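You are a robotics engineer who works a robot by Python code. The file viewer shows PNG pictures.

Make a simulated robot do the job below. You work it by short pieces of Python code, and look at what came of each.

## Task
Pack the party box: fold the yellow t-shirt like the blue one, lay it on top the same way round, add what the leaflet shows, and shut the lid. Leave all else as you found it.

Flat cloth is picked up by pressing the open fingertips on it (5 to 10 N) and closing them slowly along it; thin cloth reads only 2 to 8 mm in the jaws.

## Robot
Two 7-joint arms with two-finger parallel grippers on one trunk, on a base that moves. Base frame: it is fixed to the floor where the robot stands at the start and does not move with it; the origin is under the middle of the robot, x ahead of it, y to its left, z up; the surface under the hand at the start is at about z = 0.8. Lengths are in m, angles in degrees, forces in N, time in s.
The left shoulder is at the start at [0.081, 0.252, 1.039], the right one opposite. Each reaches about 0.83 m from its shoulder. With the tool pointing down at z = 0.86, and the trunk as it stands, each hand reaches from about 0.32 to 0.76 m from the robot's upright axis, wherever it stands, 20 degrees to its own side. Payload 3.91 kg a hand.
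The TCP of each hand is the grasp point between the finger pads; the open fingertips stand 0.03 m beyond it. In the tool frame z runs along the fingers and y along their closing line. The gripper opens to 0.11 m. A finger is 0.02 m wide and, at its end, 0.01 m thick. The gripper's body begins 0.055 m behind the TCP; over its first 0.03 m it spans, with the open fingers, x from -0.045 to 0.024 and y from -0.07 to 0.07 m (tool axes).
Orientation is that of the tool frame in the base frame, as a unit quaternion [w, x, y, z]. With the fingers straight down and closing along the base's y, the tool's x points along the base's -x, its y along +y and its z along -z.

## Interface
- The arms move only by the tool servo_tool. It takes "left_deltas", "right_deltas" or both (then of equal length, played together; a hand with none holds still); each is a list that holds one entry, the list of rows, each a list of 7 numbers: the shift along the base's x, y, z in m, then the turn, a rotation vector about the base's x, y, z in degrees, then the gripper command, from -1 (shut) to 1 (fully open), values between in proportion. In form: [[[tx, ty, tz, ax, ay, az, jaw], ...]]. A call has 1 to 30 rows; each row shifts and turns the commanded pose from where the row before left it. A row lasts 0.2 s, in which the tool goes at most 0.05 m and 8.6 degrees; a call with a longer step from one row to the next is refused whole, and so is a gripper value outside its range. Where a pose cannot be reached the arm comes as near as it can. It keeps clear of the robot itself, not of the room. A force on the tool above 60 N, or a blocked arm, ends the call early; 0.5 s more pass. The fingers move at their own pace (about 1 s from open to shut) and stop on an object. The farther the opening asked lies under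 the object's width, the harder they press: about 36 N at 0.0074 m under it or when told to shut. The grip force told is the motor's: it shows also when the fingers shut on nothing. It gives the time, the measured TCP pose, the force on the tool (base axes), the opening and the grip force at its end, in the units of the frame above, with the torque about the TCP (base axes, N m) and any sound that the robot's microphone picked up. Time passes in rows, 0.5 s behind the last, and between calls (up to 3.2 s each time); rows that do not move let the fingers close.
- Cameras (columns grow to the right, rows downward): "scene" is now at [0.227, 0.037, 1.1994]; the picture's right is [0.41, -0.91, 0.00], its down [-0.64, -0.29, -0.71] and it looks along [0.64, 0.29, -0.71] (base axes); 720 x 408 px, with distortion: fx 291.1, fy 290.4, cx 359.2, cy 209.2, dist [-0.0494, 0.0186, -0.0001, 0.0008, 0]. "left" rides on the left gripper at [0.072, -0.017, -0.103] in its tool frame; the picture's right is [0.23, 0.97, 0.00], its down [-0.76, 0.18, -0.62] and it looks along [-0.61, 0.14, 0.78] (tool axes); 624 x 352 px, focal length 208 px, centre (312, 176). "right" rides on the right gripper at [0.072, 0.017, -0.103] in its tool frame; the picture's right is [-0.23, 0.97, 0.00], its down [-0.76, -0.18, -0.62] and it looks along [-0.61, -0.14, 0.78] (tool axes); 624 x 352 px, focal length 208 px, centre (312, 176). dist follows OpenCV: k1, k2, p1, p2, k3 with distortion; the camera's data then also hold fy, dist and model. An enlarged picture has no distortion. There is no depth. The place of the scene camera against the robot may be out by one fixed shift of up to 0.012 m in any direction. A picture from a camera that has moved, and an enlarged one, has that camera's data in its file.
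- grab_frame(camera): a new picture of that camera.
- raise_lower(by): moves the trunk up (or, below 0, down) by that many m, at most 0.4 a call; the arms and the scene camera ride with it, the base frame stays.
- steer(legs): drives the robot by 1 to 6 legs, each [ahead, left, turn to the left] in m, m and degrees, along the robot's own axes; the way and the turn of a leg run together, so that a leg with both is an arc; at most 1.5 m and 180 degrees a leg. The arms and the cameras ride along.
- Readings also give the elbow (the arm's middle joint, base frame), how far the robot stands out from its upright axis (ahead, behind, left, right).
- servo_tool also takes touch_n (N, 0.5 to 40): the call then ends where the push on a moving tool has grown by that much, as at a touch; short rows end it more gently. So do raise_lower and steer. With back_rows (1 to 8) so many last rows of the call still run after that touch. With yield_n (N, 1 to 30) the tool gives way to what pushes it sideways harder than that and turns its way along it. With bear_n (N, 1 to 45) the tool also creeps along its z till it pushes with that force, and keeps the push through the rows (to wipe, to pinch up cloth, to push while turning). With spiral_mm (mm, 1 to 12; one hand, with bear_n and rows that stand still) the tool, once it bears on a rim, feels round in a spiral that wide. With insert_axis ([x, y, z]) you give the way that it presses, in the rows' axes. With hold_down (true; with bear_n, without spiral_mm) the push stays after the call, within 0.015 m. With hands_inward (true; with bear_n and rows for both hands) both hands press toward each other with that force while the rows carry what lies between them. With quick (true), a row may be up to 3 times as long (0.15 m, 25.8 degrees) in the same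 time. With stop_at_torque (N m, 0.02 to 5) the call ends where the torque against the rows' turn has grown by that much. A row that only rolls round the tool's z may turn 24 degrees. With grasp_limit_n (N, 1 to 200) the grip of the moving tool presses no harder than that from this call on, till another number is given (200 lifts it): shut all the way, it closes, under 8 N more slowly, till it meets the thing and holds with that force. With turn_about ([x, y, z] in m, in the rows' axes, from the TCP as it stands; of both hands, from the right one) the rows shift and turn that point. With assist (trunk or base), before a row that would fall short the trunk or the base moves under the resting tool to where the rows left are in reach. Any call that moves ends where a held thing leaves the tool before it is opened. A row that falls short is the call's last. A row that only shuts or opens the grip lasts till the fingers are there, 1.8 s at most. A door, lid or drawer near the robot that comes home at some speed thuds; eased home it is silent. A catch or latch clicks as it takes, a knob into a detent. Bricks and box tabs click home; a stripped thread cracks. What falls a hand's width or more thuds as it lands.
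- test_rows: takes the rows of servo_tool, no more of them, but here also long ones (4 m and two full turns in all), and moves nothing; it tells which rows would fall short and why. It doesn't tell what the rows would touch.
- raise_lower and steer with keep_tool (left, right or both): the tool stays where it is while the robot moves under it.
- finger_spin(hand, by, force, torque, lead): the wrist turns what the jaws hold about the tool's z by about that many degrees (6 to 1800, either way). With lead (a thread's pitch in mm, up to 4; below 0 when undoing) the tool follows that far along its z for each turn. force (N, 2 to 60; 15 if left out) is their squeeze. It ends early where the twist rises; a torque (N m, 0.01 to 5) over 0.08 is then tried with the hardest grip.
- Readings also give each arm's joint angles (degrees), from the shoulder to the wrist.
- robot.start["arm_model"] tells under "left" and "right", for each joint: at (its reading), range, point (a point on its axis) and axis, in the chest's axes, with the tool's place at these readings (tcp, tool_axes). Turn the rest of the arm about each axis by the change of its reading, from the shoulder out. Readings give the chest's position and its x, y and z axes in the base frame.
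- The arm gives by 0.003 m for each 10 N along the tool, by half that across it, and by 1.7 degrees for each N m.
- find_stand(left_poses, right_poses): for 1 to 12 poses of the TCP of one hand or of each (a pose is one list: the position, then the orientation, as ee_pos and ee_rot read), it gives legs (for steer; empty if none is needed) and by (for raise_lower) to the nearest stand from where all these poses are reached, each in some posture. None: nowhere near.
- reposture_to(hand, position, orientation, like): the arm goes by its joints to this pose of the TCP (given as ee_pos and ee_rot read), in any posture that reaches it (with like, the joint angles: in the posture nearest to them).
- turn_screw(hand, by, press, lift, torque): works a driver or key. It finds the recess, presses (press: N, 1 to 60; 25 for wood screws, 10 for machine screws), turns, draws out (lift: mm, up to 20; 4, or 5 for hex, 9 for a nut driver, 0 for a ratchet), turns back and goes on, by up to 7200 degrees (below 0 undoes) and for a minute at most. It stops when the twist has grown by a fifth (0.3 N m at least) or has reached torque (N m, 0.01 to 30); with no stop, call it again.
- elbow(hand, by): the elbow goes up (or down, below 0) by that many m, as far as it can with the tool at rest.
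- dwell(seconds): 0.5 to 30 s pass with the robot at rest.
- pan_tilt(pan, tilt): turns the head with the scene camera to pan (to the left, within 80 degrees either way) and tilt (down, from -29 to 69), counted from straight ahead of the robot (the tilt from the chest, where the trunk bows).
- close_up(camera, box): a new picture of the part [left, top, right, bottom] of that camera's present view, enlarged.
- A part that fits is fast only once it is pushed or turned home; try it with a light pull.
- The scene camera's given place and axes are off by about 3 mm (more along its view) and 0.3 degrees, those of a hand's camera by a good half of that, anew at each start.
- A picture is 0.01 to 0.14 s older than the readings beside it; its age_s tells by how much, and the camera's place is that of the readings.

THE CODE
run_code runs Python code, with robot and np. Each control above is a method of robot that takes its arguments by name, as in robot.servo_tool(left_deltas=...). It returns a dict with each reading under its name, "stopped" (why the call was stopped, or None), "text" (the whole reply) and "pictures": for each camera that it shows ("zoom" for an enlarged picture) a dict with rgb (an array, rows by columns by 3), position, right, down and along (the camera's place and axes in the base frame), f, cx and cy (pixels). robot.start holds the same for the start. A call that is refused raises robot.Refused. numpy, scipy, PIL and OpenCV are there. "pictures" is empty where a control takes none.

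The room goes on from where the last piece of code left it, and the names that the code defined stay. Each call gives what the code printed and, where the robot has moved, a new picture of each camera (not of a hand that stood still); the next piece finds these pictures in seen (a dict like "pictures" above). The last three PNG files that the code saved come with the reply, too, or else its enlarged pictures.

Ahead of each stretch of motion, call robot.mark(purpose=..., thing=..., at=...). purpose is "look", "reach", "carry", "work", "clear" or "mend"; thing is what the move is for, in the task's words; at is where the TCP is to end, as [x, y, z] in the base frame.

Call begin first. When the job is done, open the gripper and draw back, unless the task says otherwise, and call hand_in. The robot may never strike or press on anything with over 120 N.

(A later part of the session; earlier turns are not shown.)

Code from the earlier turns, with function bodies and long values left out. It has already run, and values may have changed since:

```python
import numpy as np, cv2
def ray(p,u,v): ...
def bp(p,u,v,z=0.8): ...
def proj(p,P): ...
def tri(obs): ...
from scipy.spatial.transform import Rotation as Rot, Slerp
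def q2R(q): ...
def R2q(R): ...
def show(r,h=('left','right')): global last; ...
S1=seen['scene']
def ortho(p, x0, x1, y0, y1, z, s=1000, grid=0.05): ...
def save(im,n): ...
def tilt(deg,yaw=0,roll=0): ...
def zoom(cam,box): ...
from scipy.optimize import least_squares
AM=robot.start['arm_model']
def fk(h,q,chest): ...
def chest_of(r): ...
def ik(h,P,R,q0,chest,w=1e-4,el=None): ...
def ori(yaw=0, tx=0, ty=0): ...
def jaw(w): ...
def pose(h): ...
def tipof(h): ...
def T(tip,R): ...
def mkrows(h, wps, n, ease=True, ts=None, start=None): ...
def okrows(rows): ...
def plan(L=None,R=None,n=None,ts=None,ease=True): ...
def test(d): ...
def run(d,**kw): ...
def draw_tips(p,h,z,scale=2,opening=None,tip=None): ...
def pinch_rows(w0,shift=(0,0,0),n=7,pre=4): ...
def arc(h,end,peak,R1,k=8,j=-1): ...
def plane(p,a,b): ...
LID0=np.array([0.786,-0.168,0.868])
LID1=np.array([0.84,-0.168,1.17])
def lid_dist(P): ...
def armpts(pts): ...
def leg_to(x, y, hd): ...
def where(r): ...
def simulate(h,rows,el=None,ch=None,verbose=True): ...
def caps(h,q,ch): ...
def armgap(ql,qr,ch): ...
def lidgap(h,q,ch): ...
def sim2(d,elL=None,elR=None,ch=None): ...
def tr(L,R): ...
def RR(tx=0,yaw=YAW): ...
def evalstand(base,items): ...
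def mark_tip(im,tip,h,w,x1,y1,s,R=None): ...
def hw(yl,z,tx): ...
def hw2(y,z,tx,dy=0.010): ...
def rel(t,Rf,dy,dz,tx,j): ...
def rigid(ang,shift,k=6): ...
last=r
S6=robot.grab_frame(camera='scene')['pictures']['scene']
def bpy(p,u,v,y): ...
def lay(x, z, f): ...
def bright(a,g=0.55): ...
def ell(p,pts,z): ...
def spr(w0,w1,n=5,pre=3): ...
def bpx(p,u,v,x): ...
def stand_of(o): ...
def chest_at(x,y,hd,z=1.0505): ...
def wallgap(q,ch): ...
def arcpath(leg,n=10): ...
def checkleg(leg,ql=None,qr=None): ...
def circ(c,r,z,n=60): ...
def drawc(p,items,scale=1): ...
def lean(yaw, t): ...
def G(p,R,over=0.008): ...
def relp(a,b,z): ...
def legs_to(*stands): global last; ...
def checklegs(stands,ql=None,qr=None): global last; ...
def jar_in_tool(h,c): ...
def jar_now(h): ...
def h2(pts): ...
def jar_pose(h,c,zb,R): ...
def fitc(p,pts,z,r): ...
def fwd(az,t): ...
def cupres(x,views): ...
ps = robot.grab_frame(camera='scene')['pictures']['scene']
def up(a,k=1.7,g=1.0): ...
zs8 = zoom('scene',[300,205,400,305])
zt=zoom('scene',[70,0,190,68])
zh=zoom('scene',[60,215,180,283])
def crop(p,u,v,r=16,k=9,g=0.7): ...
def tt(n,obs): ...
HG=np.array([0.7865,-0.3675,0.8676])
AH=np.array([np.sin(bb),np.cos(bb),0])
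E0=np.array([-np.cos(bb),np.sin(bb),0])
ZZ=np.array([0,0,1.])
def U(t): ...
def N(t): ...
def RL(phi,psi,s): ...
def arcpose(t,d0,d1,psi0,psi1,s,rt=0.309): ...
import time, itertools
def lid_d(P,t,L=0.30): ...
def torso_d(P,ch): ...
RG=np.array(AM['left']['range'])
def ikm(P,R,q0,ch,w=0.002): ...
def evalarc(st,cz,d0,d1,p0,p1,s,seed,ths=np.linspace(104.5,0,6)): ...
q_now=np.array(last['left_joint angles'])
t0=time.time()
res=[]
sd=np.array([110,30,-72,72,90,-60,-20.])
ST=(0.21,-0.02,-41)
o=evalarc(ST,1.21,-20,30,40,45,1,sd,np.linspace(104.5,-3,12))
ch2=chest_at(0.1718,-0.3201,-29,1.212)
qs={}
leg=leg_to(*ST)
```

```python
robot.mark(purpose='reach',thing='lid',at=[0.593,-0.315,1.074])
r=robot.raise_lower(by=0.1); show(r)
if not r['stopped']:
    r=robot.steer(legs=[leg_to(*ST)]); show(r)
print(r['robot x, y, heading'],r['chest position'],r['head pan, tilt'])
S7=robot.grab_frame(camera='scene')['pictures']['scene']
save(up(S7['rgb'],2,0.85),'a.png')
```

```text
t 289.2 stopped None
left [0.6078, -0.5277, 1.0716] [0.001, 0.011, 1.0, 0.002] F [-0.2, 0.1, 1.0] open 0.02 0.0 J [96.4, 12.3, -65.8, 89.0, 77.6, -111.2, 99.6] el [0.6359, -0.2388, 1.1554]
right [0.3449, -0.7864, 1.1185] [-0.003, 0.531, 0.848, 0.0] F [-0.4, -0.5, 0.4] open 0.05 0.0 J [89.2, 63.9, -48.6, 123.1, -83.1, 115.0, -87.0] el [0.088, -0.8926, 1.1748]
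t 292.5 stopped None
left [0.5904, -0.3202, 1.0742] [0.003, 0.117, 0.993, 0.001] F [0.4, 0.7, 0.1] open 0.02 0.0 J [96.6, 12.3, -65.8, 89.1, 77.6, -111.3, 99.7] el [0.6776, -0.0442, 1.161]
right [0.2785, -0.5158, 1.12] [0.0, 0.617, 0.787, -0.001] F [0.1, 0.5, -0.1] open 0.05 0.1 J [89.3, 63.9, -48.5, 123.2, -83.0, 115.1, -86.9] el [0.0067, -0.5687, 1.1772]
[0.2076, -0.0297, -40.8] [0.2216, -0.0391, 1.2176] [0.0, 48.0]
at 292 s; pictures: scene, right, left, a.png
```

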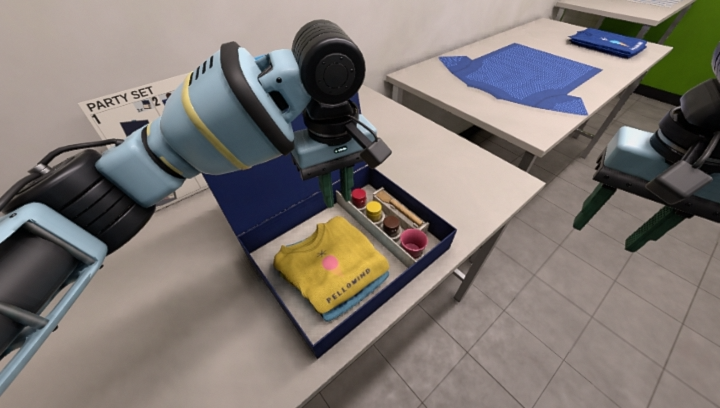

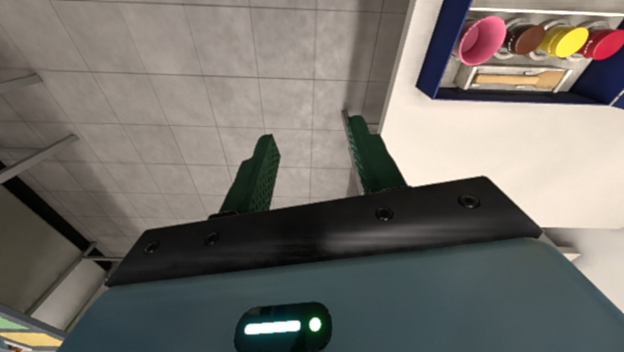

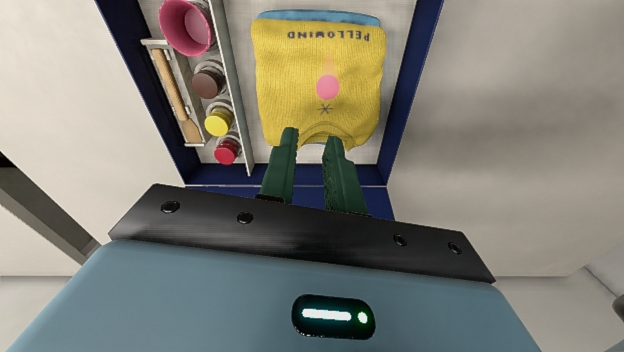

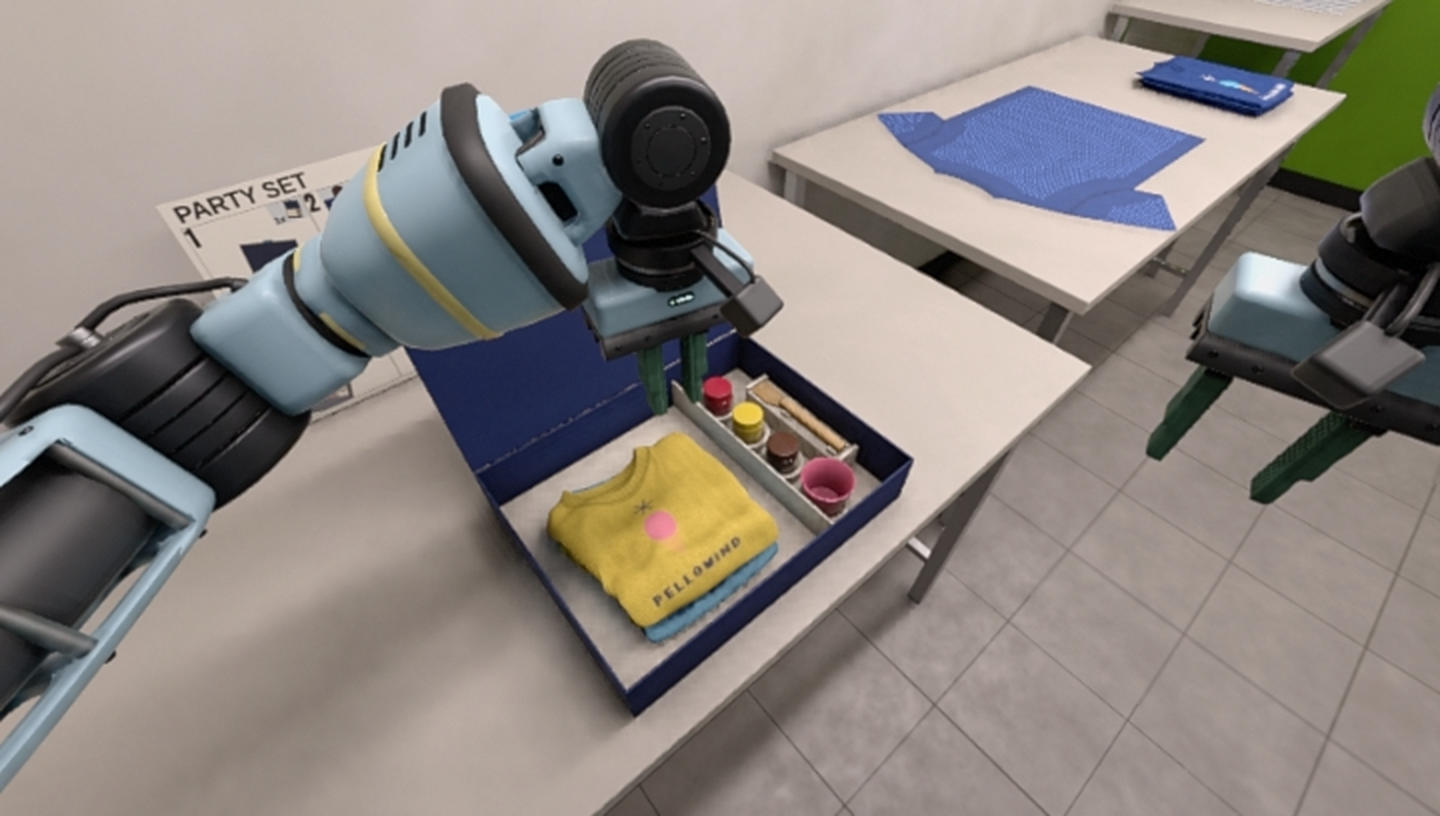

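```python
Z={}
Z['sHL']=zoom('scene',[218,222,258,250]);Z['sHR']=zoom('scene',[348,153,388,181]);Z['sFR']=zoom('scene',[434,218,474,246]);Z['sFL']=zoom('scene',[294,335,334,363])
Z['lHL']=zoom('left',[368,172,408,200]);Z['lHR']=zoom('left',[168,172,208,200]);Z['rFR']=zoom('right',[412,82,452,110]);Z['rHR']=zoom('right',[584,88,624,116])
def pad(a): 
    o=np.zeros((411,720,3),np.uint8);o[:a.shape[0],:a.shape[1]]=up(a,1,0.55);return o
k=list(Z)
save(np.vstack([np.hstack([pad(Z[k[0]]['rgb']),pad(Z[k[1]]['rgb'])]),np.hstack([pad(Z[k[2]]['rgb']),pad(Z[k[3]]['rgb'])])]),'a.png')
save(np.vstack([np.hstack([pad(Z[k[4]]['rgb']),pad(Z[k[5]]['rgb'])]),np.hstack([pad(Z[k[6]]['rgb']),pad(Z[k[7]]['rgb'])])]),'b.png')
```

```text
at 292 s; pictures: a.png, b.png
```

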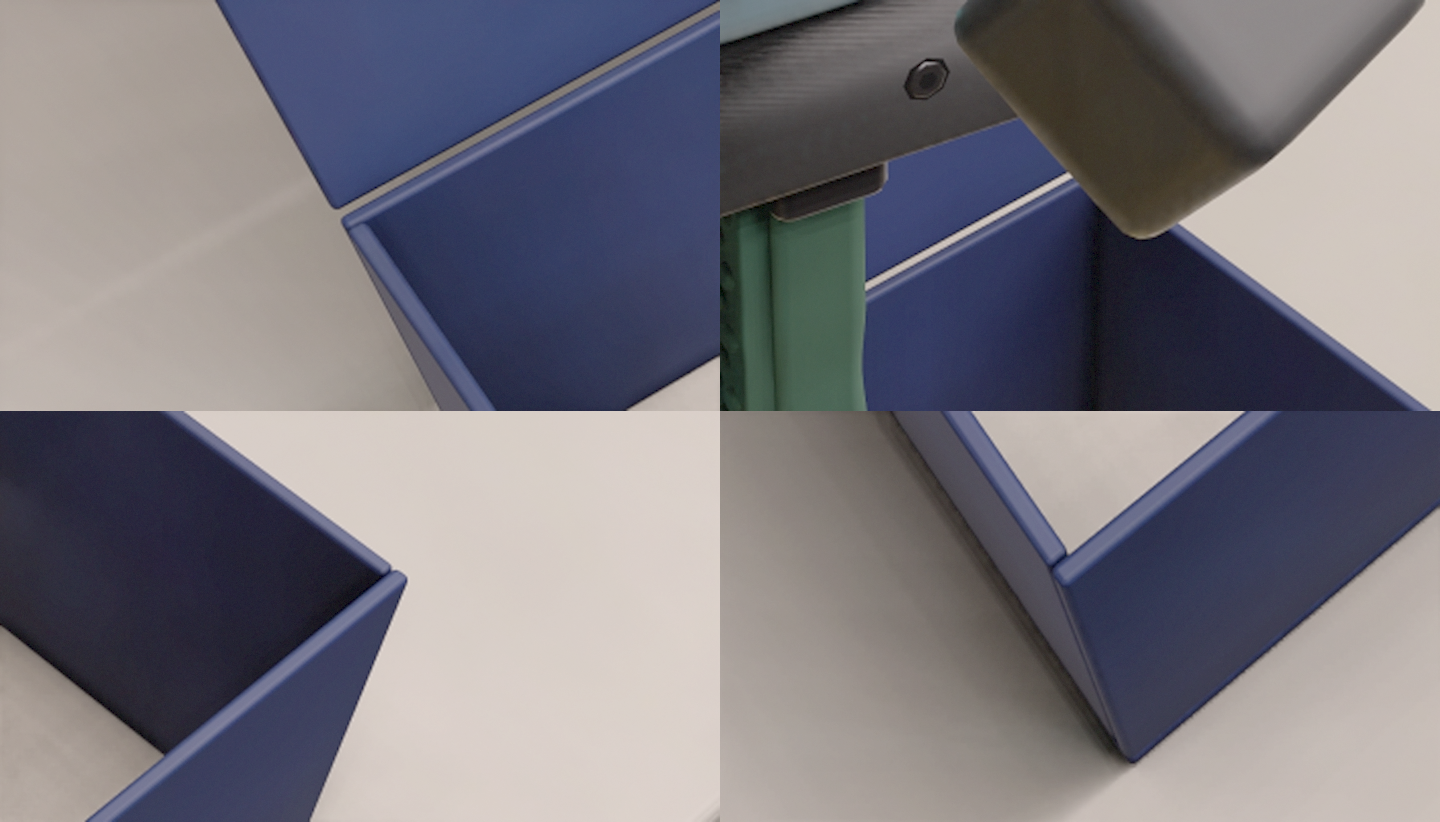

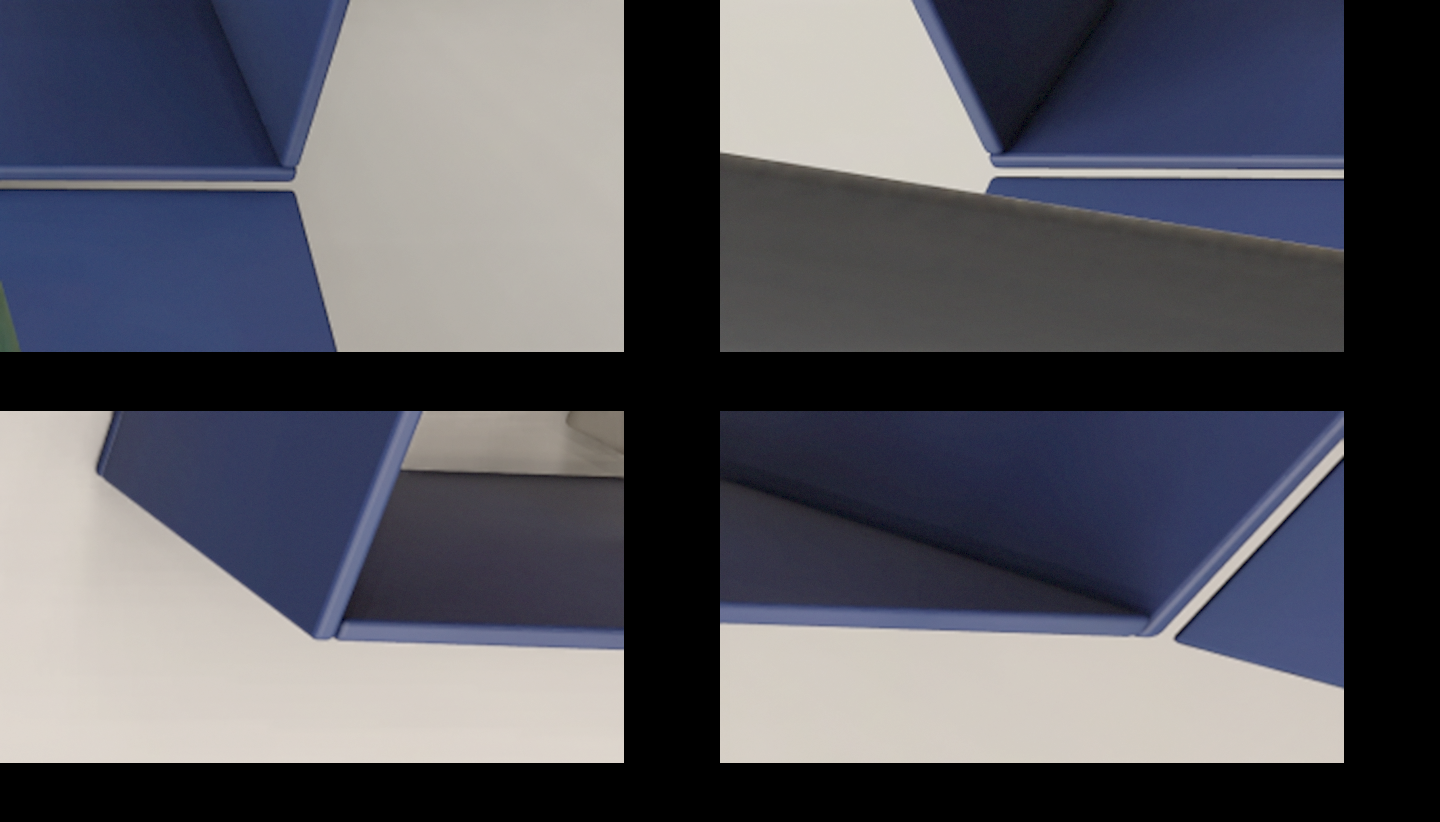

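```python
HLr=tt('rim back L',[(Z['sHL'],342,218),(Z['lHL'],296,180)])
HLl=tt('lid bottom L',[(Z['sHL'],334,209),(Z['lHL'],295,191)])
HRr=tt('rim back R',[(Z['lHR'],271,166),(Z['rHR'],436,225)])
HRl=tt('lid bottom R',[(Z['lHR'],272,178),(Z['rHR'],455,228)])
FRr=tt('rim front R',[(Z['sFR'],407,166),(Z['rFR'],320,228)])
for z in (0.862,0.865,0.868):
    print(z,'sFL',bp(Z['sFL'],345,170,z).round(4),'sFR',bp(Z['sFR'],407,166,z).round(4),'rFR',bp(Z['rFR'],320,228,z).round(4),'lHL',bp(Z['lHL'],296,180,z).round(4),'lHR',bp(Z['lHR'],271,166,z).round(4),'rHR',bp(Z['rHR'],436,225,z).round(4),'sHL',bp(Z['sHL'],342,218,z).round(4))
print('bottom FL',bp(Z['sFL'],413,352,0.80).round(4),'bottom FR',bp(Z['rFR'],97,63,0.80).round(4))
```

```text
rim back L [ 0.788  -0.1729  0.8707] [0.0022 0.0022]
lid bottom L [ 0.79   -0.1727  0.871 ] [0.0022 0.0022]
rim back R [ 0.7762 -0.5605  0.8799] [0.0019 0.0019]
lid bottom R [ 0.7779 -0.5606  0.8807] [0.0019 0.0019]
rim front R [ 0.4839 -0.5584  0.8659] [0.0002 0.0002]
0.862 sFL [ 0.4912 -0.1692  0.862 ] sFR [ 0.4852 -0.5618  0.862 ] rFR [ 0.4861 -0.5596  0.862 ] lHL [ 0.7988 -0.1679  0.862 ] lHR [ 0.794  -0.5772  0.862 ] rHR [ 0.7992 -0.5653  0.862 ] sHL [ 0.7926 -0.1735  0.862 ]
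0.865 sFL [ 0.4902 -0.169   0.865 ] sFR [ 0.4843 -0.5593  0.865 ] rFR [ 0.4844 -0.5586  0.865 ] lHL [ 0.7961 -0.1693  0.865 ] lHR [ 0.7914 -0.5748  0.865 ] rHR [ 0.7949 -0.5643  0.865 ] sHL [ 0.7899 -0.1733  0.865 ]
0.868 sFL [ 0.4893 -0.1687  0.868 ] sFR [ 0.4833 -0.5567  0.868 ] rFR [ 0.4826 -0.5576  0.868 ] lHL [ 0.7935 -0.1707  0.868 ] lHR [ 0.7888 -0.5723  0.868 ] rHR [ 0.7906 -0.5632  0.868 ] sHL [ 0.7872 -0.173   0.868 ]
bottom FL [ 0.4871 -0.168   0.8   ] bottom FR [ 0.478  -0.5552  0.8   ]
at 292 s; pictures: none, as the robot has not moved
```

```python
HG=np.array([0.788,-0.368,0.8695])
def fork(t,rt=0.309,a=-0.004,n=0.0,d0=-20,d1=30,out=0.0):
    f=np.clip(1-t/104.5,0,1); phi=t+d0+(d1-d0)*f; psi=40+5*f
    R=RL(phi,psi,1); tip=HG+U(t)*rt+AH*a+N(t)*n+U(phi)*out
    return T(tip,R),R
Ph,Rh=fork(104.5,out=0.04); print(Ph,R2q(Rh))
p0,R0_=pose('left'); sl=Slerp([0,1],Rot.concatenate([R0_,Rh]))
jo=jaw(0.04)
W=[(np.array([0.68,-0.325,1.19]),sl(0.45),jo),(np.array([0.79,-0.338,1.25]),sl(0.85),jo),(Ph,Rh,jo)]
d=plan(L=W,n=16); test(d)
def handpts(P,R,w):
    L=[[x,s*(w/2+y),z] for s in (1,-1) for x in (-0.01,0.01) for y in (0,0.01) for z in (0.03,0.0,-0.05)]
    L+=[[x,y,z] for x in (-0.045,0.024) for y in (-0.07,0,0.07) for z in (-0.055,-0.085)]+[[0.1,y,z] for y in(-0.04,0.005) for z in (-0.09,-0.12)]
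    return P+R.apply(L)
P,R=p0.copy(),R0_;q=np.array(last['left_joint angles']);ch=chest_of(last)
for x in d['left_deltas'][0]:
    P=P+x[:3];R=Rot.from_rotvec(np.radians(x[3:6]))*R;q,e,_,pp=ik('left',P,R,q,ch);a,ra=caps('left',q,ch)
    print(P.round(3),'hand %.3f arm %.3f'%(lid_d(handpts(P,R,0.04),104.5,0.323).min(),(lid_d(a,104.5)-ra).min()),q.round(0),pp[3].round(2))
# whole thing for the reach test
rows=mkrows('left',W,8,False)+mkrows('left',[(*fork(t),jo) for t in np.linspace(104.5,-2,15)],20,False,start=(Ph,Rh,jo))
print(robot.test_rows(left_deltas=[rows])['text'])
```

```text
[ 0.8596 -0.3541  1.2313] [np.float64(0.27142052929758453), np.float64(0.6815295280075249), np.float64(0.6455821912694828), np.float64(-0.21230174998184176)]
17 rows: every row is in reach
[ 0.594 -0.32   1.082] hand 0.198 arm 0.160 [  98.   12.  -66.   89.   77. -111.   98.] [ 0.68 -0.04  1.16]
[ 0.599 -0.32   1.091] hand 0.194 arm 0.161 [  98.   13.  -65.   89.   77. -111.   95.] [ 0.68 -0.04  1.17]
[ 0.606 -0.32   1.102] hand 0.189 arm 0.162 [ 100.   13.  -65.   90.   77. -111.   92.] [ 0.68 -0.04  1.18]
[ 0.615 -0.321  1.116] hand 0.182 arm 0.164 [ 101.   14.  -65.   90.   77. -111.   87.] [ 0.69 -0.03  1.19]
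[ 0.627 -0.321  1.133] hand 0.173 arm 0.166 [ 103.   15.  -64.   90.   76. -110.   81.] [ 0.69 -0.03  1.2 ]
[ 0.642 -0.322  1.152] hand 0.161 arm 0.169 [ 105.   17.  -63.   89.   76. -109.   73.] [ 0.69 -0.02  1.21]
[ 0.66  -0.324  1.172] hand 0.147 arm 0.170 [ 106.   19.  -63.   89.   75. -107.   64.] [ 0.7  -0.01  1.22]
[ 0.681 -0.325  1.191] hand 0.136 arm 0.160 [ 108.   21.  -62.   88.   74. -104.   54.] [ 0.7  -0.    1.23]
[ 0.703 -0.327  1.209] hand 0.128 arm 0.152 [ 109.   22.  -61.   86.   74. -101.   43.] [0.71 0.01 1.23]
[ 0.726 -0.329  1.227] hand 0.110 arm 0.148 [110.  24. -59.  83.  74. -97.  32.] [0.71 0.02 1.24]
[ 0.749 -0.332  1.241] hand 0.092 arm 0.145 [110.  25. -58.  79.  75. -94.  21.] [0.71 0.02 1.24]
[ 0.772 -0.335  1.248] hand 0.075 arm 0.141 [110.  25. -57.  75.  75. -91.  11.] [0.71 0.02 1.24]
[ 0.794 -0.339  1.25 ] hand 0.058 arm 0.135 [110.  25. -56.  70.  76. -88.   2.] [0.71 0.02 1.24]
[ 0.814 -0.343  1.246] hand 0.042 arm 0.116 [110.  25. -56.  65.  77. -85.  -7.] [0.71 0.02 1.24]
[ 0.832 -0.347  1.241] hand 0.032 arm 0.099 [110.  24. -55.  60.  78. -83. -14.] [0.71 0.02 1.24]
[ 0.847 -0.351  1.236] hand 0.026 arm 0.088 [110.  23. -55.  56.  79. -82. -20.] [0.71 0.01 1.24]
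[ 0.86  -0.354  1.231] hand 0.025 arm 0.079 [110.  21. -54.  51.  79. -80. -26.] [0.71 0.01 1.24]
every row is in reach
at 292 s; pictures: scene
```

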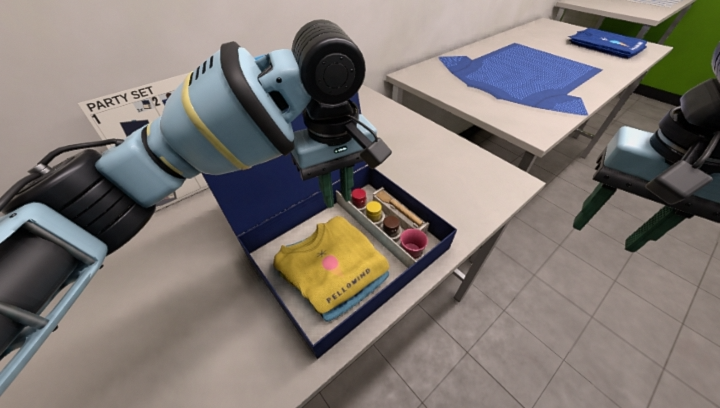

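```python
robot.mark(purpose='reach',thing='lid',at=[float(v) for v in fork(104.5)[0]])
r=run(d)
pl=robot.grab_frame(camera='left')['pictures']['left']
zt2=zoom('left',[252,60,392,200])
tcp,Rn=pose('left'); u,v=proj(S7,tcp+[0,0,-0.04])[0]
zs9=zoom('scene',[int(u-45),int(v-35),int(u+45),int(v+35)])
save(up(zt2['rgb'],1.6,0.8),'a.png'); save(up(zs9['rgb'],1.4,0.8),'b.png')
```

```text
t 296.3 stopped None
left [0.8595, -0.3514, 1.2303] [0.272, 0.68, 0.646, -0.213] F [-0.4, 0.2, 0.2] open 0.0402 0.2 J [113.2, 23.9, -64.2, 51.4, 87.8, -76.1, -25.3] el [0.708, 0.0161, 1.2498]
  > left joints allow a turn about the tool's z of: [140.0, -190.0]
at 296 s; pictures: scene, left, a.png, b.png
```

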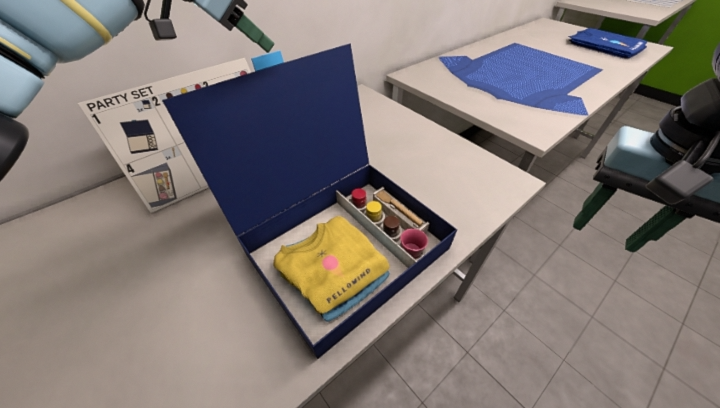

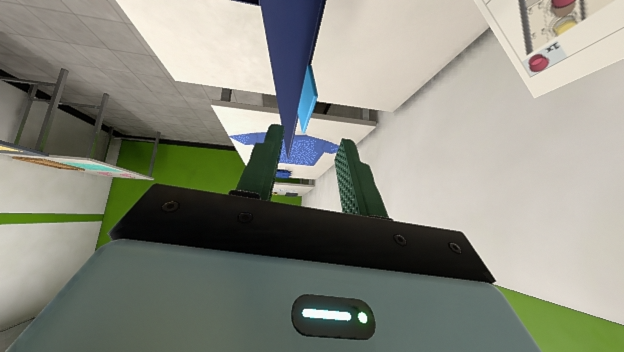

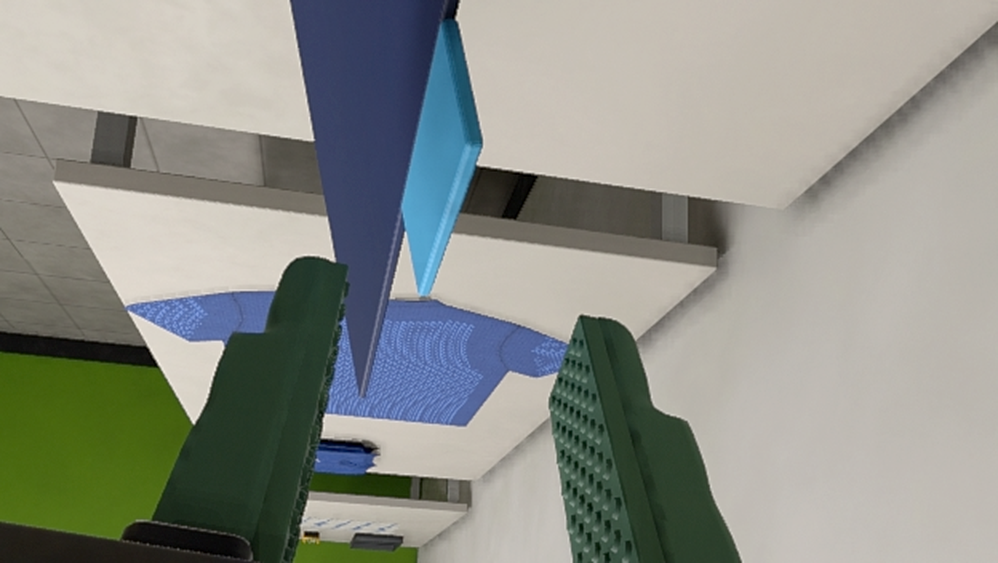

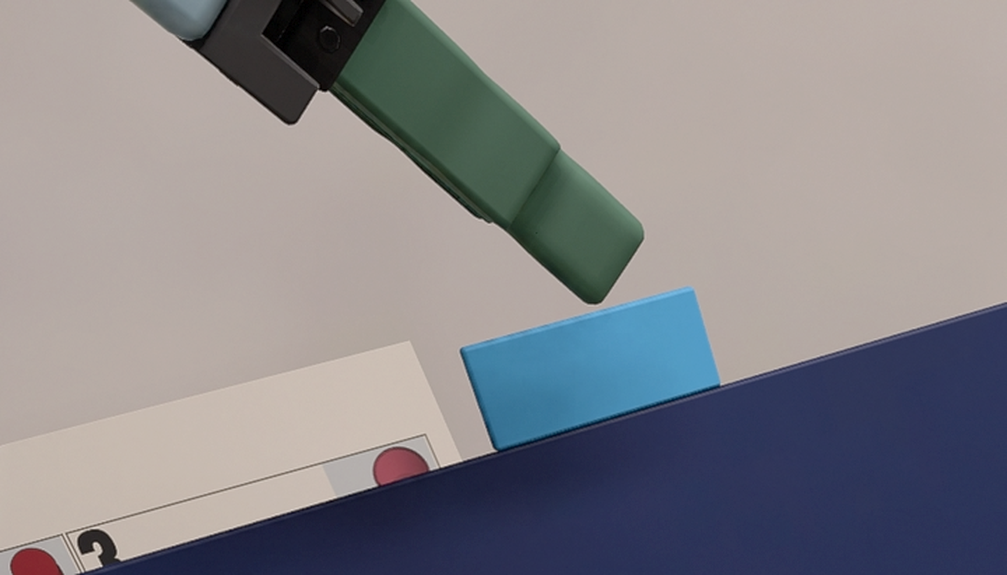

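```python
k1,k2=1.6,1.4
def t2(n,a,b): return tt(n,[(zt2,a[0]/k1,a[1]/k1),(zs9,b[0]/k2,b[1]/k2)])
TL=t2('TL',(466,146),(460,350));TR=t2('TR',(421,295),(694,289));BL=t2('BL',(441,22),(496,452));BR=t2('BR',(402,212),(721,385))
for X in (TL,TR,BL,BR):
    v=X-HG; print('r %.4f a %.4f n %.4f ang %.2f'%(v@U(104.5),v@AH,v@N(104.5),np.degrees(np.arctan2(v@ZZ,v@E0))))
# fingertip check in both cameras
tcp,Rn=pose('left')
for s in (1,-1):
    Pf=tcp+Rn.apply([[0.01,s*0.02,0.03],[-0.01,s*0.02,0.03],[0.01,s*0.03,0.03],[-0.01,s*0.03,0.03]])
    print(s,(proj(zs9,Pf)*k2).round(0).tolist(),(proj(zt2,Pf)*k1).round(0).tolist())
```

```text
TL [ 0.8567 -0.3382  1.1872] [0.005 0.005]
TR [ 0.8563 -0.3967  1.1868] [0.0048 0.0048]
BL [ 0.8521 -0.3393  1.1661] [0.0052 0.0052]
BR [ 0.851  -0.3971  1.1673] [0.0055 0.0055]
r 0.3246 a 0.0311 n -0.0136 ang 102.10
r 0.3244 a -0.0274 n -0.0128 ang 102.23
r 0.3030 a 0.0300 n -0.0128 ang 102.08
r 0.3042 a -0.0279 n -0.0130 ang 102.04
1 [[494.0, 192.0], [544.0, 115.0], [474.0, 176.0], [522.0, 100.0]] [[580.0, 297.0], [547.0, 390.0], [634.0, 309.0], [597.0, 400.0]]
-1 [[581.0, 258.0], [633.0, 180.0], [604.0, 276.0], [656.0, 196.0]] [[353.0, 247.0], [337.0, 348.0], [294.0, 234.0], [282.0, 337.0]]
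at 296 s; pictures: none, as the robot has not moved
```

```python
zr=zoom('scene',[565,175,685,260])
def overlay(p,P,R,w,k=1.5):
    im=up(p['rgb'],k,0.7).copy()
    for s in (1,-1):
        c=[[0.01,s*w/2,0.03],[-0.01,s*w/2,0.03],[-0.01,s*(w/2+0.01),0.03],[0.01,s*(w/2+0.01),0.03]]
        uv=(proj(p,P+R.apply(c))+0.5)*k
        cv2.polylines(im,[uv.round().astype(np.int32)],True,(255,0,0),1)
        for cc,u0 in zip(c,uv):
            u1=(proj(p,P+R.apply([cc[0],cc[1],0.0]))[0]+0.5)*k
            cv2.line(im,tuple(u0.round().astype(int)),tuple(u1.round().astype(int)),(255,255,0),1)
        print(s,uv.round(0).tolist())
    return im
save(overlay(zr,*pose('right'),0.05),'a.png')
save(overlay(zs8,np.array([0.6077,-0.5286,0.9744]),q2R([0.001,0.011,1.0,0.003]),0.02),'b.png')
save(overlay(zt2,*pose('left'),0.0402),'c.png')
```

```text
1 [[283.0, 400.0], [298.0, 330.0], [237.0, 306.0], [221.0, 374.0]]
-1 [[616.0, 534.0], [621.0, 456.0], [690.0, 483.0], [687.0, 563.0]]
1 [[449.0, 124.0], [414.0, 65.0], [375.0, 80.0], [409.0, 140.0]]
-1 [[528.0, 93.0], [491.0, 36.0], [529.0, 22.0], [566.0, 78.0]]
1 [[545.0, 279.0], [514.0, 367.0], [561.0, 376.0], [596.0, 290.0]]
-1 [[331.0, 233.0], [316.0, 327.0], [264.0, 317.0], [275.0, 220.0]]
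at 296 s; pictures: a.png, b.png, c.png
```

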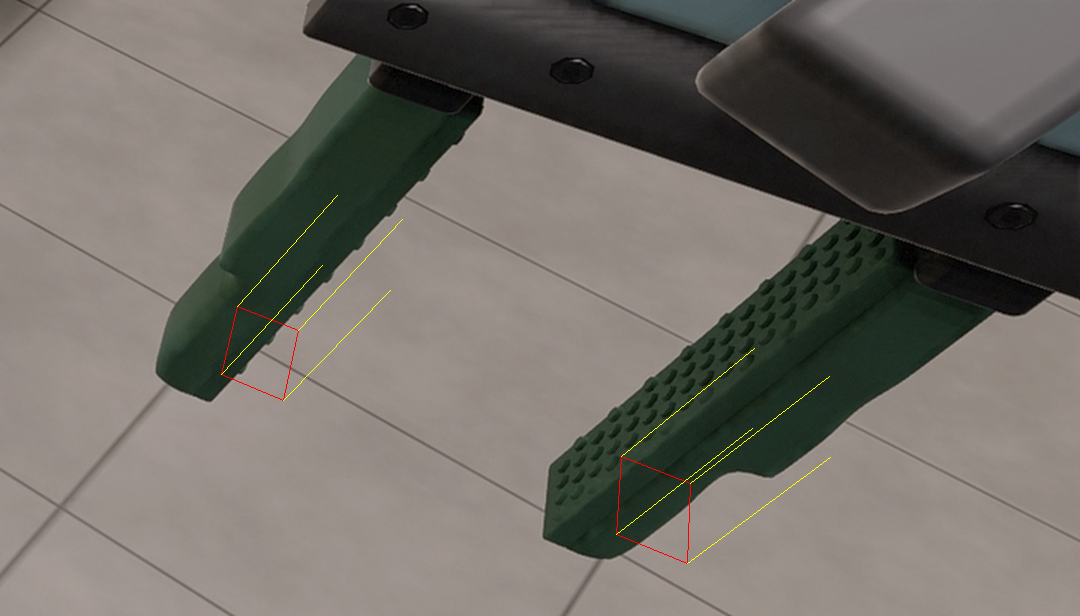

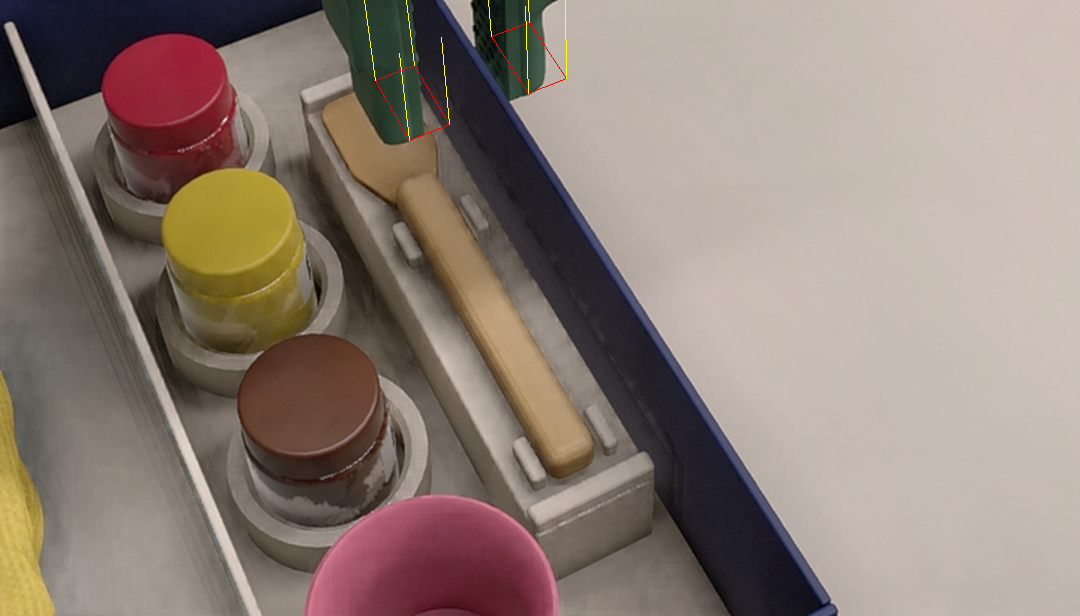

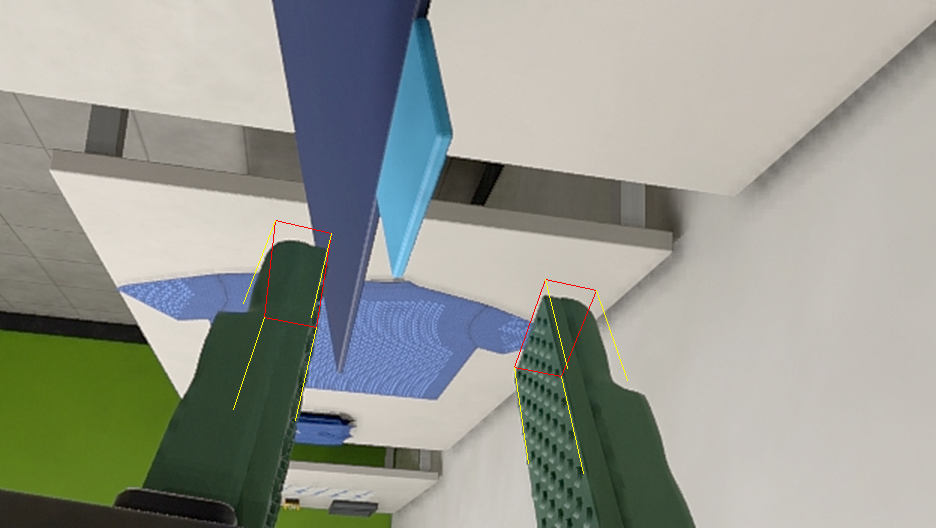

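```python
def shifted(p,s,hd):
    q=dict(p); q['position']=np.array(p['position'])+Rot.from_euler('z',hd,degrees=True).apply(s); return q
Pr,Rr=pose('right');Pl,Rl=pose('left');P8,R8=np.array([0.6077,-0.5286,0.9744]),q2R([0.001,0.011,1.0,0.003])
tipx=0.009;tz=0.029
fobs=[(zr,-40.8,Pr+Rr.apply([tipx,0.025,tz]),(211/1.5,402/1.5)),(zr,-40.8,Pr+Rr.apply([tipx,-0.025,tz]),(544/1.5,538/1.5)),(zr,-40.8,Pr+Rr.apply([-tipx,-0.025,tz]),(549/1.5,468/1.5)),
      (zs8,-29,P8+R8.apply([tipx,0.01,tz]),(425/1.5,138/1.5)),(zs8,-29,P8+R8.apply([tipx,-0.01,tz]),(508/1.5,101/1.5)),
      (zs9,-40.8,Pl+Rl.apply([tipx,-0.028,tz]),(596/1.4,305/1.4)),(zs9,-40.8,Pl+Rl.apply([-tipx,-0.028,tz]),(645/1.4,232/1.4))]
def perp(p,u,v,X):
    o,dd=ray(p,u-0.5,v-0.5); return np.cross(X-o,dd/np.linalg.norm(dd))
def ff(s): return np.concatenate([perp(shifted(p,s,hd),*uv,X) for p,hd,X,uv in fobs])
sol=least_squares(ff,np.zeros(3)); SS=sol.x; print('shift',SS.round(4),np.linalg.norm(sol.fun.reshape(-1,3),axis=1).round(4))
c=lambda p,hd=-40.8: shifted(p,SS,hd)
def t2(n,a,b): return tt(n,[(zt2,a[0]/k1,a[1]/k1),(c(zs9),b[0]/k2,b[1]/k2)])
TL=t2('TL',(466,146),(460,350));TR=t2('TR',(421,295),(694,289));BL=t2('BL',(441,22),(496,452));BR=t2('BR',(402,212),(721,385))
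print('scene only')
tt('tab TL',[(c(S1,0),430.3,7.6),(c(S6,0),381.1,63.9),(c(zt,-29),104,12),(c(zs9),460/k2,350/k2)])
tt('tab BR',[(c(S1,0),457.1,20.1),(c(S6,0),414.3,78.3),(c(zt,-29),493,102),(c(zs9),721/k2,385/k2)])
tt('lid bottom L',[(c(Z['sHL']),334,209),(c(zh,-29),232,229),(c(S1,0),359.3,173.3)])
print('mixed')
HLr=tt('rim back L',[(c(Z['sHL']),342,218),(Z['lHL'],296,180)])
HLl=tt('lid bottom L',[(c(Z['sHL']),334,209),(Z['lHL'],295,191)])
FRr=tt('rim front R',[(c(Z['sFR']),407,166),(Z['rFR'],320,228)])
FRr=tt('rim front R3',[(c(Z['sFR']),407,166),(Z['rFR'],320,228),(c(ps,-29),398.1,304.2)])
for z in (0.868,0.872,0.876,0.88):
    print(z,'sFL',bp(c(Z['sFL']),345,170,z).round(4),'sFR',bp(c(Z['sFR']),407,166,z).round(4),'rFR',bp(Z['rFR'],320,228,z).round(4),'lHL',bp(Z['lHL'],296,180,z).round(4),'lHR',bp(Z['lHR'],271,166,z).round(4),'rHR',bp(Z['rHR'],436,225,z).round(4),'sHL',bp(c(Z['sHL']),342,218,z).round(4))
for z in (0.80,0.805,0.81): print('bottom FL',bp(c(Z['sFL']),413,352,z).round(4),'bottom FR',bp(Z['rFR'],97,63,z).round(4))
```

```text
shift [-0.0041 -0.0045  0.0094] [0.0015 0.0005 0.0004 0.0024 0.0003 0.0006 0.0015]
TL [ 0.857  -0.3396  1.1908] [0.0012 0.0012]
TR [ 0.857  -0.3997  1.1898] [0.0009 0.0009]
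BL [ 0.8522 -0.3402  1.17  ] [0.0016 0.0016]
BR [ 0.8516 -0.3996  1.1703] [0.0016 0.0016]
scene only
tab TL [ 0.8605 -0.3405  1.1889] [0.0006 0.0002 0.0005 0.0004]
tab BR [ 0.8531 -0.3998  1.1679] [0.0003 0.0005 0.0003 0.0003]
lid bottom L [ 0.7828 -0.1748  0.8795] [0.0016 0.001  0.0013]
mixed
rim back L [ 0.7864 -0.1741  0.8739] [0.0013 0.0013]
lid bottom L [ 0.7884 -0.1739  0.8742] [0.0013 0.0013]
rim front R [ 0.4756 -0.5536  0.8813] [0.0007 0.0007]
rim front R3 [ 0.4771 -0.5561  0.8788] [0.0002 0.002  0.0018]
0.868 sFL [ 0.4863 -0.1702  0.868 ] sFR [ 0.4802 -0.5653  0.868 ] rFR [ 0.4826 -0.5576  0.868 ] lHL [ 0.7935 -0.1707  0.868 ] lHR [ 0.7888 -0.5723  0.868 ] rHR [ 0.7906 -0.5632  0.868 ] sHL [ 0.7897 -0.1746  0.868 ]
0.872 sFL [ 0.485  -0.1699  0.872 ] sFR [ 0.479 -0.562  0.872] rFR [ 0.4803 -0.5563  0.872 ] lHL [ 0.7899 -0.1726  0.872 ] lHR [ 0.7853 -0.5691  0.872 ] rHR [ 0.7848 -0.5619  0.872 ] sHL [ 0.7861 -0.1742  0.872 ]
0.876 sFL [ 0.4837 -0.1696  0.876 ] sFR [ 0.4778 -0.5587  0.876 ] rFR [ 0.478 -0.555  0.876] lHL [ 0.7863 -0.1745  0.876 ] lHR [ 0.7818 -0.5658  0.876 ] rHR [ 0.779  -0.5605  0.876 ] sHL [ 0.7825 -0.1739  0.876 ]
0.88 sFL [ 0.4824 -0.1693  0.88  ] sFR [ 0.4765 -0.5553  0.88  ] rFR [ 0.4757 -0.5537  0.88  ] lHL [ 0.7828 -0.1765  0.88  ] lHR [ 0.7782 -0.5625  0.88  ] rHR [ 0.7733 -0.5591  0.88  ] sHL [ 0.7789 -0.1735  0.88  ]
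bottom FL [ 0.4837 -0.1694  0.8   ] bottom FR [ 0.478  -0.5552  0.8   ]
bottom FL [ 0.4823 -0.169   0.805 ] bottom FR [ 0.4756 -0.5539  0.805 ]
bottom FL [ 0.4809 -0.1687  0.81  ] bottom FR [ 0.4732 -0.5525  0.81  ]
at 296 s; pictures: none, as the robot has not moved
```

```python
HG=np.array([0.781,-0.369,0.878]); T0=104.0
def fork(t,rt=None,a=-0.004,n=0.0,out=0.0):
    f=np.clip(1-t/T0,0,1); phi=t-20+50*f; psi=40+5*f
    if rt is None: rt=np.interp(t,[8,35],[0.307,0.303])
    R=RL(phi,psi,1); tip=HG+U(t)*rt+AH*a+N(t)*n+U(phi)*out
    return T(tip,R),R
def rows_from(poses,jaws):
    P,R=pose('left');out=[]
    for (p,r_),j in zip(poses,jaws):
        out.append([*map(float,p-P),*map(float,np.degrees((r_*R.inv()).as_rotvec())),float(j)]);P,R=p,r_
    return out
Pg,Rg=fork(T0,n=0.0015); P0,R0_=pose('left'); print(P0,Pg)
jf=jaw(0.02)
ins=[(P0+(Pg-P0)*u,Slerp([0,1],Rot.concatenate([R0_,Rg]))(u)) for u in (0.15,0.5,0.85,1.0)]
d_in={'left_deltas':[rows_from(ins,[jaw(0.04),jaw(0.03),jf,jf])]}
n=26;u=np.arange(1,n+1)/n;u=u-0.75*np.sin(2*np.pi*u)/(2*np.pi)
ths=T0+(12-T0)*u
arc=[fork(t,n=0.0015*np.clip((t-90)/14,0,1)) for t in ths]
allrows=rows_from(ins+arc,[jaw(0.04),jaw(0.03),jf,jf]+[jf]*n)
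print(np.round(allrows,3)[:8],ths.round(1))
test({'left_deltas':[allrows]})
q=np.array(last['left_joint angles']);ch=chest_of(last)
for t,(P,R) in list(zip(ths,arc))[::3]+[(0,fork(0))]:
    q,e,_,pp=ik('left',P,R,q,ch);a,ra=caps('left',q,ch);hp=handpts(P,R,0.02)[24:]
    print(round(t),P.round(3),'body %.3f arm %.3f'%(lid_d(hp,t).min(),(lid_d(a[:14],t)-ra[:14]).min()),'R %.2f'%armgap(q,np.array(last['right_joint angles']),ch),q.round(0),pp[3].round(2),'low',(a[:,2]-ra).min().round(3),hp[:,2].min().round(3))
```

```text
[ 0.8595 -0.3514  1.2303] [ 0.8536 -0.3551  1.1945]
[[-0.001 -0.001 -0.005  0.019 -0.084 -0.021 -0.273]
 [-0.002 -0.001 -0.013  0.044 -0.197 -0.048 -0.455]
 [-0.002 -0.001 -0.013  0.044 -0.197 -0.048 -0.636]
 [-0.001 -0.001 -0.005  0.019 -0.084 -0.021 -0.636]
 [-0.005  0.     0.001 -0.053 -0.472 -0.005 -0.636]
 [-0.006  0.     0.001 -0.061 -0.551 -0.006 -0.636]
 [-0.007  0.     0.001 -0.078 -0.705 -0.008 -0.636]
 [-0.01   0.     0.002 -0.103 -0.924 -0.012 -0.636]] [103.1 102.  100.7  98.9  96.6  93.7  90.1  86.   81.2  75.9  70.2  64.2
  58.   51.8  45.8  40.1  34.8  30.   25.9  22.3  19.4  17.1  15.3  14.
  12.9  12. ]
30 rows: every row is in reach
103 [ 0.849 -0.355  1.196] body 0.031 arm 0.087 R 0.37 [109.  27. -65.  60.  86. -72. -21.] [0.72 0.03 1.23] low 1.146 1.196
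99 [ 0.826 -0.354  1.2  ] body 0.030 arm 0.084 R 0.37 [109.  29. -66.  68.  83. -72. -16.] [0.72 0.04 1.23] low 1.146 1.198
90 [ 0.777 -0.353  1.203] body 0.029 arm 0.079 R 0.37 [109.  31. -68.  82.  77. -71.  -5.] [0.72 0.06 1.23] low 1.146 1.197
76 [ 0.7   -0.352  1.193] body 0.028 arm 0.072 R 0.31 [108.  31. -70. 100.  65. -74.  11.] [0.72 0.06 1.22] low 1.146 1.18
58 [ 0.61  -0.35   1.154] body 0.025 arm 0.065 R 0.24 [106.  26. -76. 116.  48. -82.  26.] [0.72 0.03 1.21] low 1.144 1.134
40 [ 0.536 -0.348  1.09 ] body 0.023 arm 0.061 R 0.20 [102.  17. -87. 123.  30. -92.  37.] [ 0.69 -0.02  1.18] low 1.082 1.063
26 [ 0.492 -0.347  1.026] body 0.022 arm 0.061 R 0.21 [ 97.   9. -99. 122.  16. -98.  42.] [ 0.66 -0.06  1.14] low 1.008 0.991
17 [ 0.473 -0.346  0.981] body 0.022 arm 0.063 R 0.21 [  94.    4. -107.  118.    8. -101.   44.] [ 0.64 -0.08  1.12] low 0.957 0.941
13 [ 0.466 -0.346  0.959] body 0.022 arm 0.065 R 0.22 [  92.    2. -110.  116.    5. -101.   45.] [ 0.63 -0.08  1.11] low 0.932 0.917
0 [ 0.456 -0.346  0.889] body 0.020 arm 0.069 R 0.25 [  86.   -3. -120.  106.   -4. -101.   48.] [ 0.6  -0.09  1.07] low 0.852 0.839
at 296 s; pictures: scene
```

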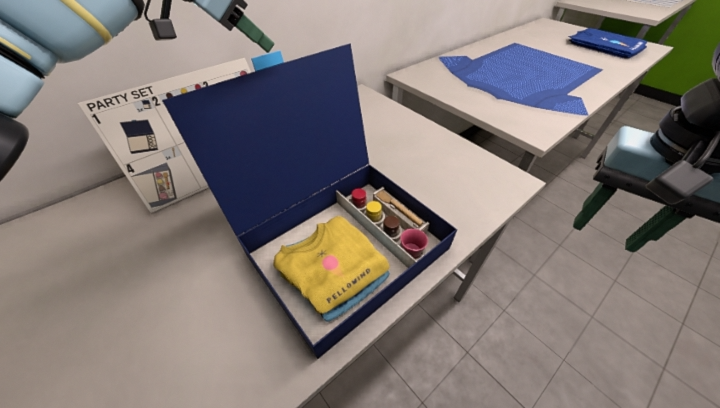

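```python
robot.mark(purpose='reach',thing='lid',at=[float(v) for v in Pg])
r=run(d_in)
zt3=zoom('left',[262,90,372,200])
zs10=zoom('scene',[225,25,315,95])
save(up(zt3['rgb'],1.6,0.8),'a.png'); save(up(zs10['rgb'],1.4,0.8),'b.png')
```

```text
t 297.7 stopped None
left [0.8542, -0.3577, 1.1944] [0.272, 0.683, 0.645, -0.21] F [0.1, 0.6, 0.1] open 0.0202 0.2 J [109.1, 25.4, -64.5, 56.6, 85.9, -73.4, -23.3] el [0.7179, 0.0219, 1.2296]
  > left joints allow a turn about the tool's z of: [140.0, -190.0]
at 298 s; pictures: scene, left, a.png, b.png
```

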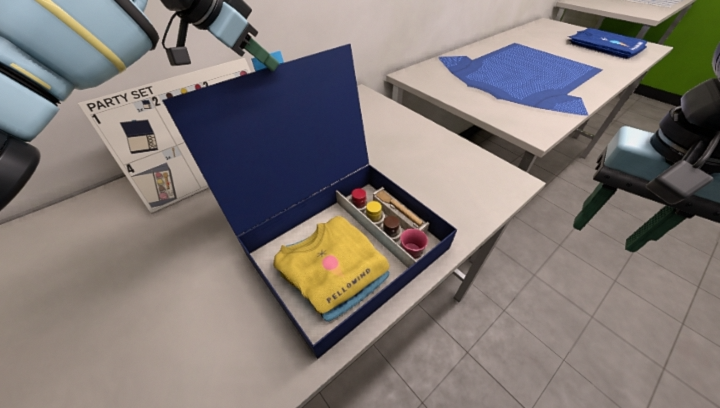

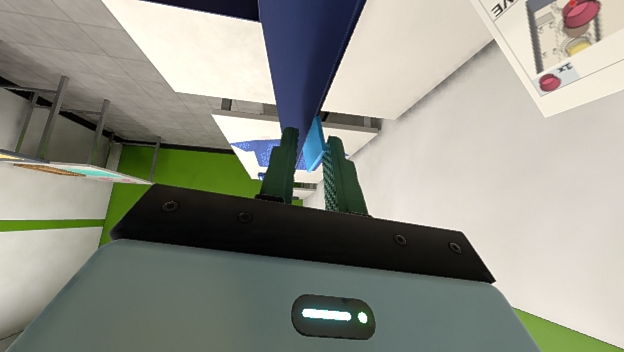

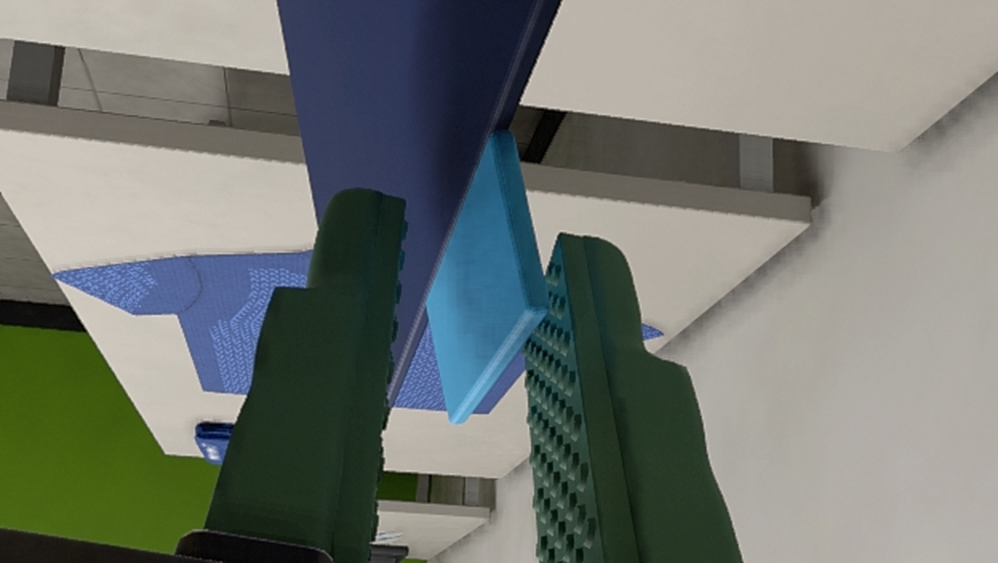

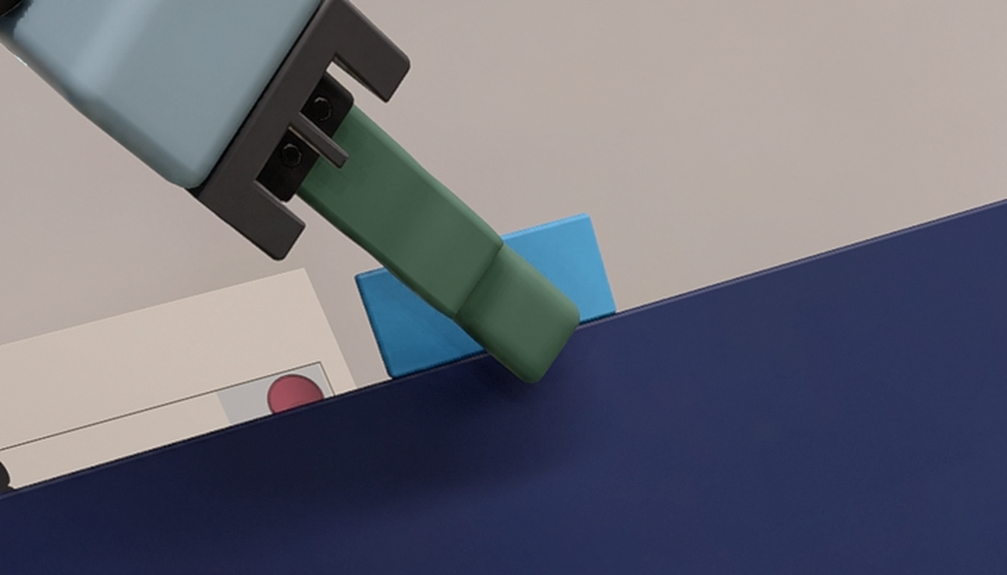

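```python
robot.mark(purpose='work',thing='lid',at=[float(v) for v in fork(0)[0]])
d_arc={'left_deltas':[rows_from(arc,[jf]*n)]}
r=run(d_arc)
print(r['left_torque'])
zt4=zoom('left',[262,90,372,200])
S8=robot.grab_frame(camera='scene')['pictures']['scene']
tcp,Rn=pose('left'); u_,v_=proj(c(S8),tcp+Rn.apply([0,0,0.02]))[0]
zs11=zoom('scene',[int(u_-45),int(v_-35),int(u_+45),int(v_+35)])
save(up(zt4['rgb'],1.6,0.7),'a.png'); save(up(zs11['rgb'],1.4,0.7),'b.png')
```

```text
t 303.2 stopped None
left [0.4643, -0.344, 0.954] [0.534, 0.709, 0.458, 0.055] F [-0.9, 0.2, -0.7] open 0.0205 0.7 J [94.4, 0.6, -113.0, 115.5, 7.1, -101.4, 48.8] el [0.6273, -0.0907, 1.1222]
  > left joints allow a turn about the tool's z of: [90.0, -190.0]
[-0.01, 0.01, 0.0]
at 303 s; pictures: scene, left, a.png, b.png
```

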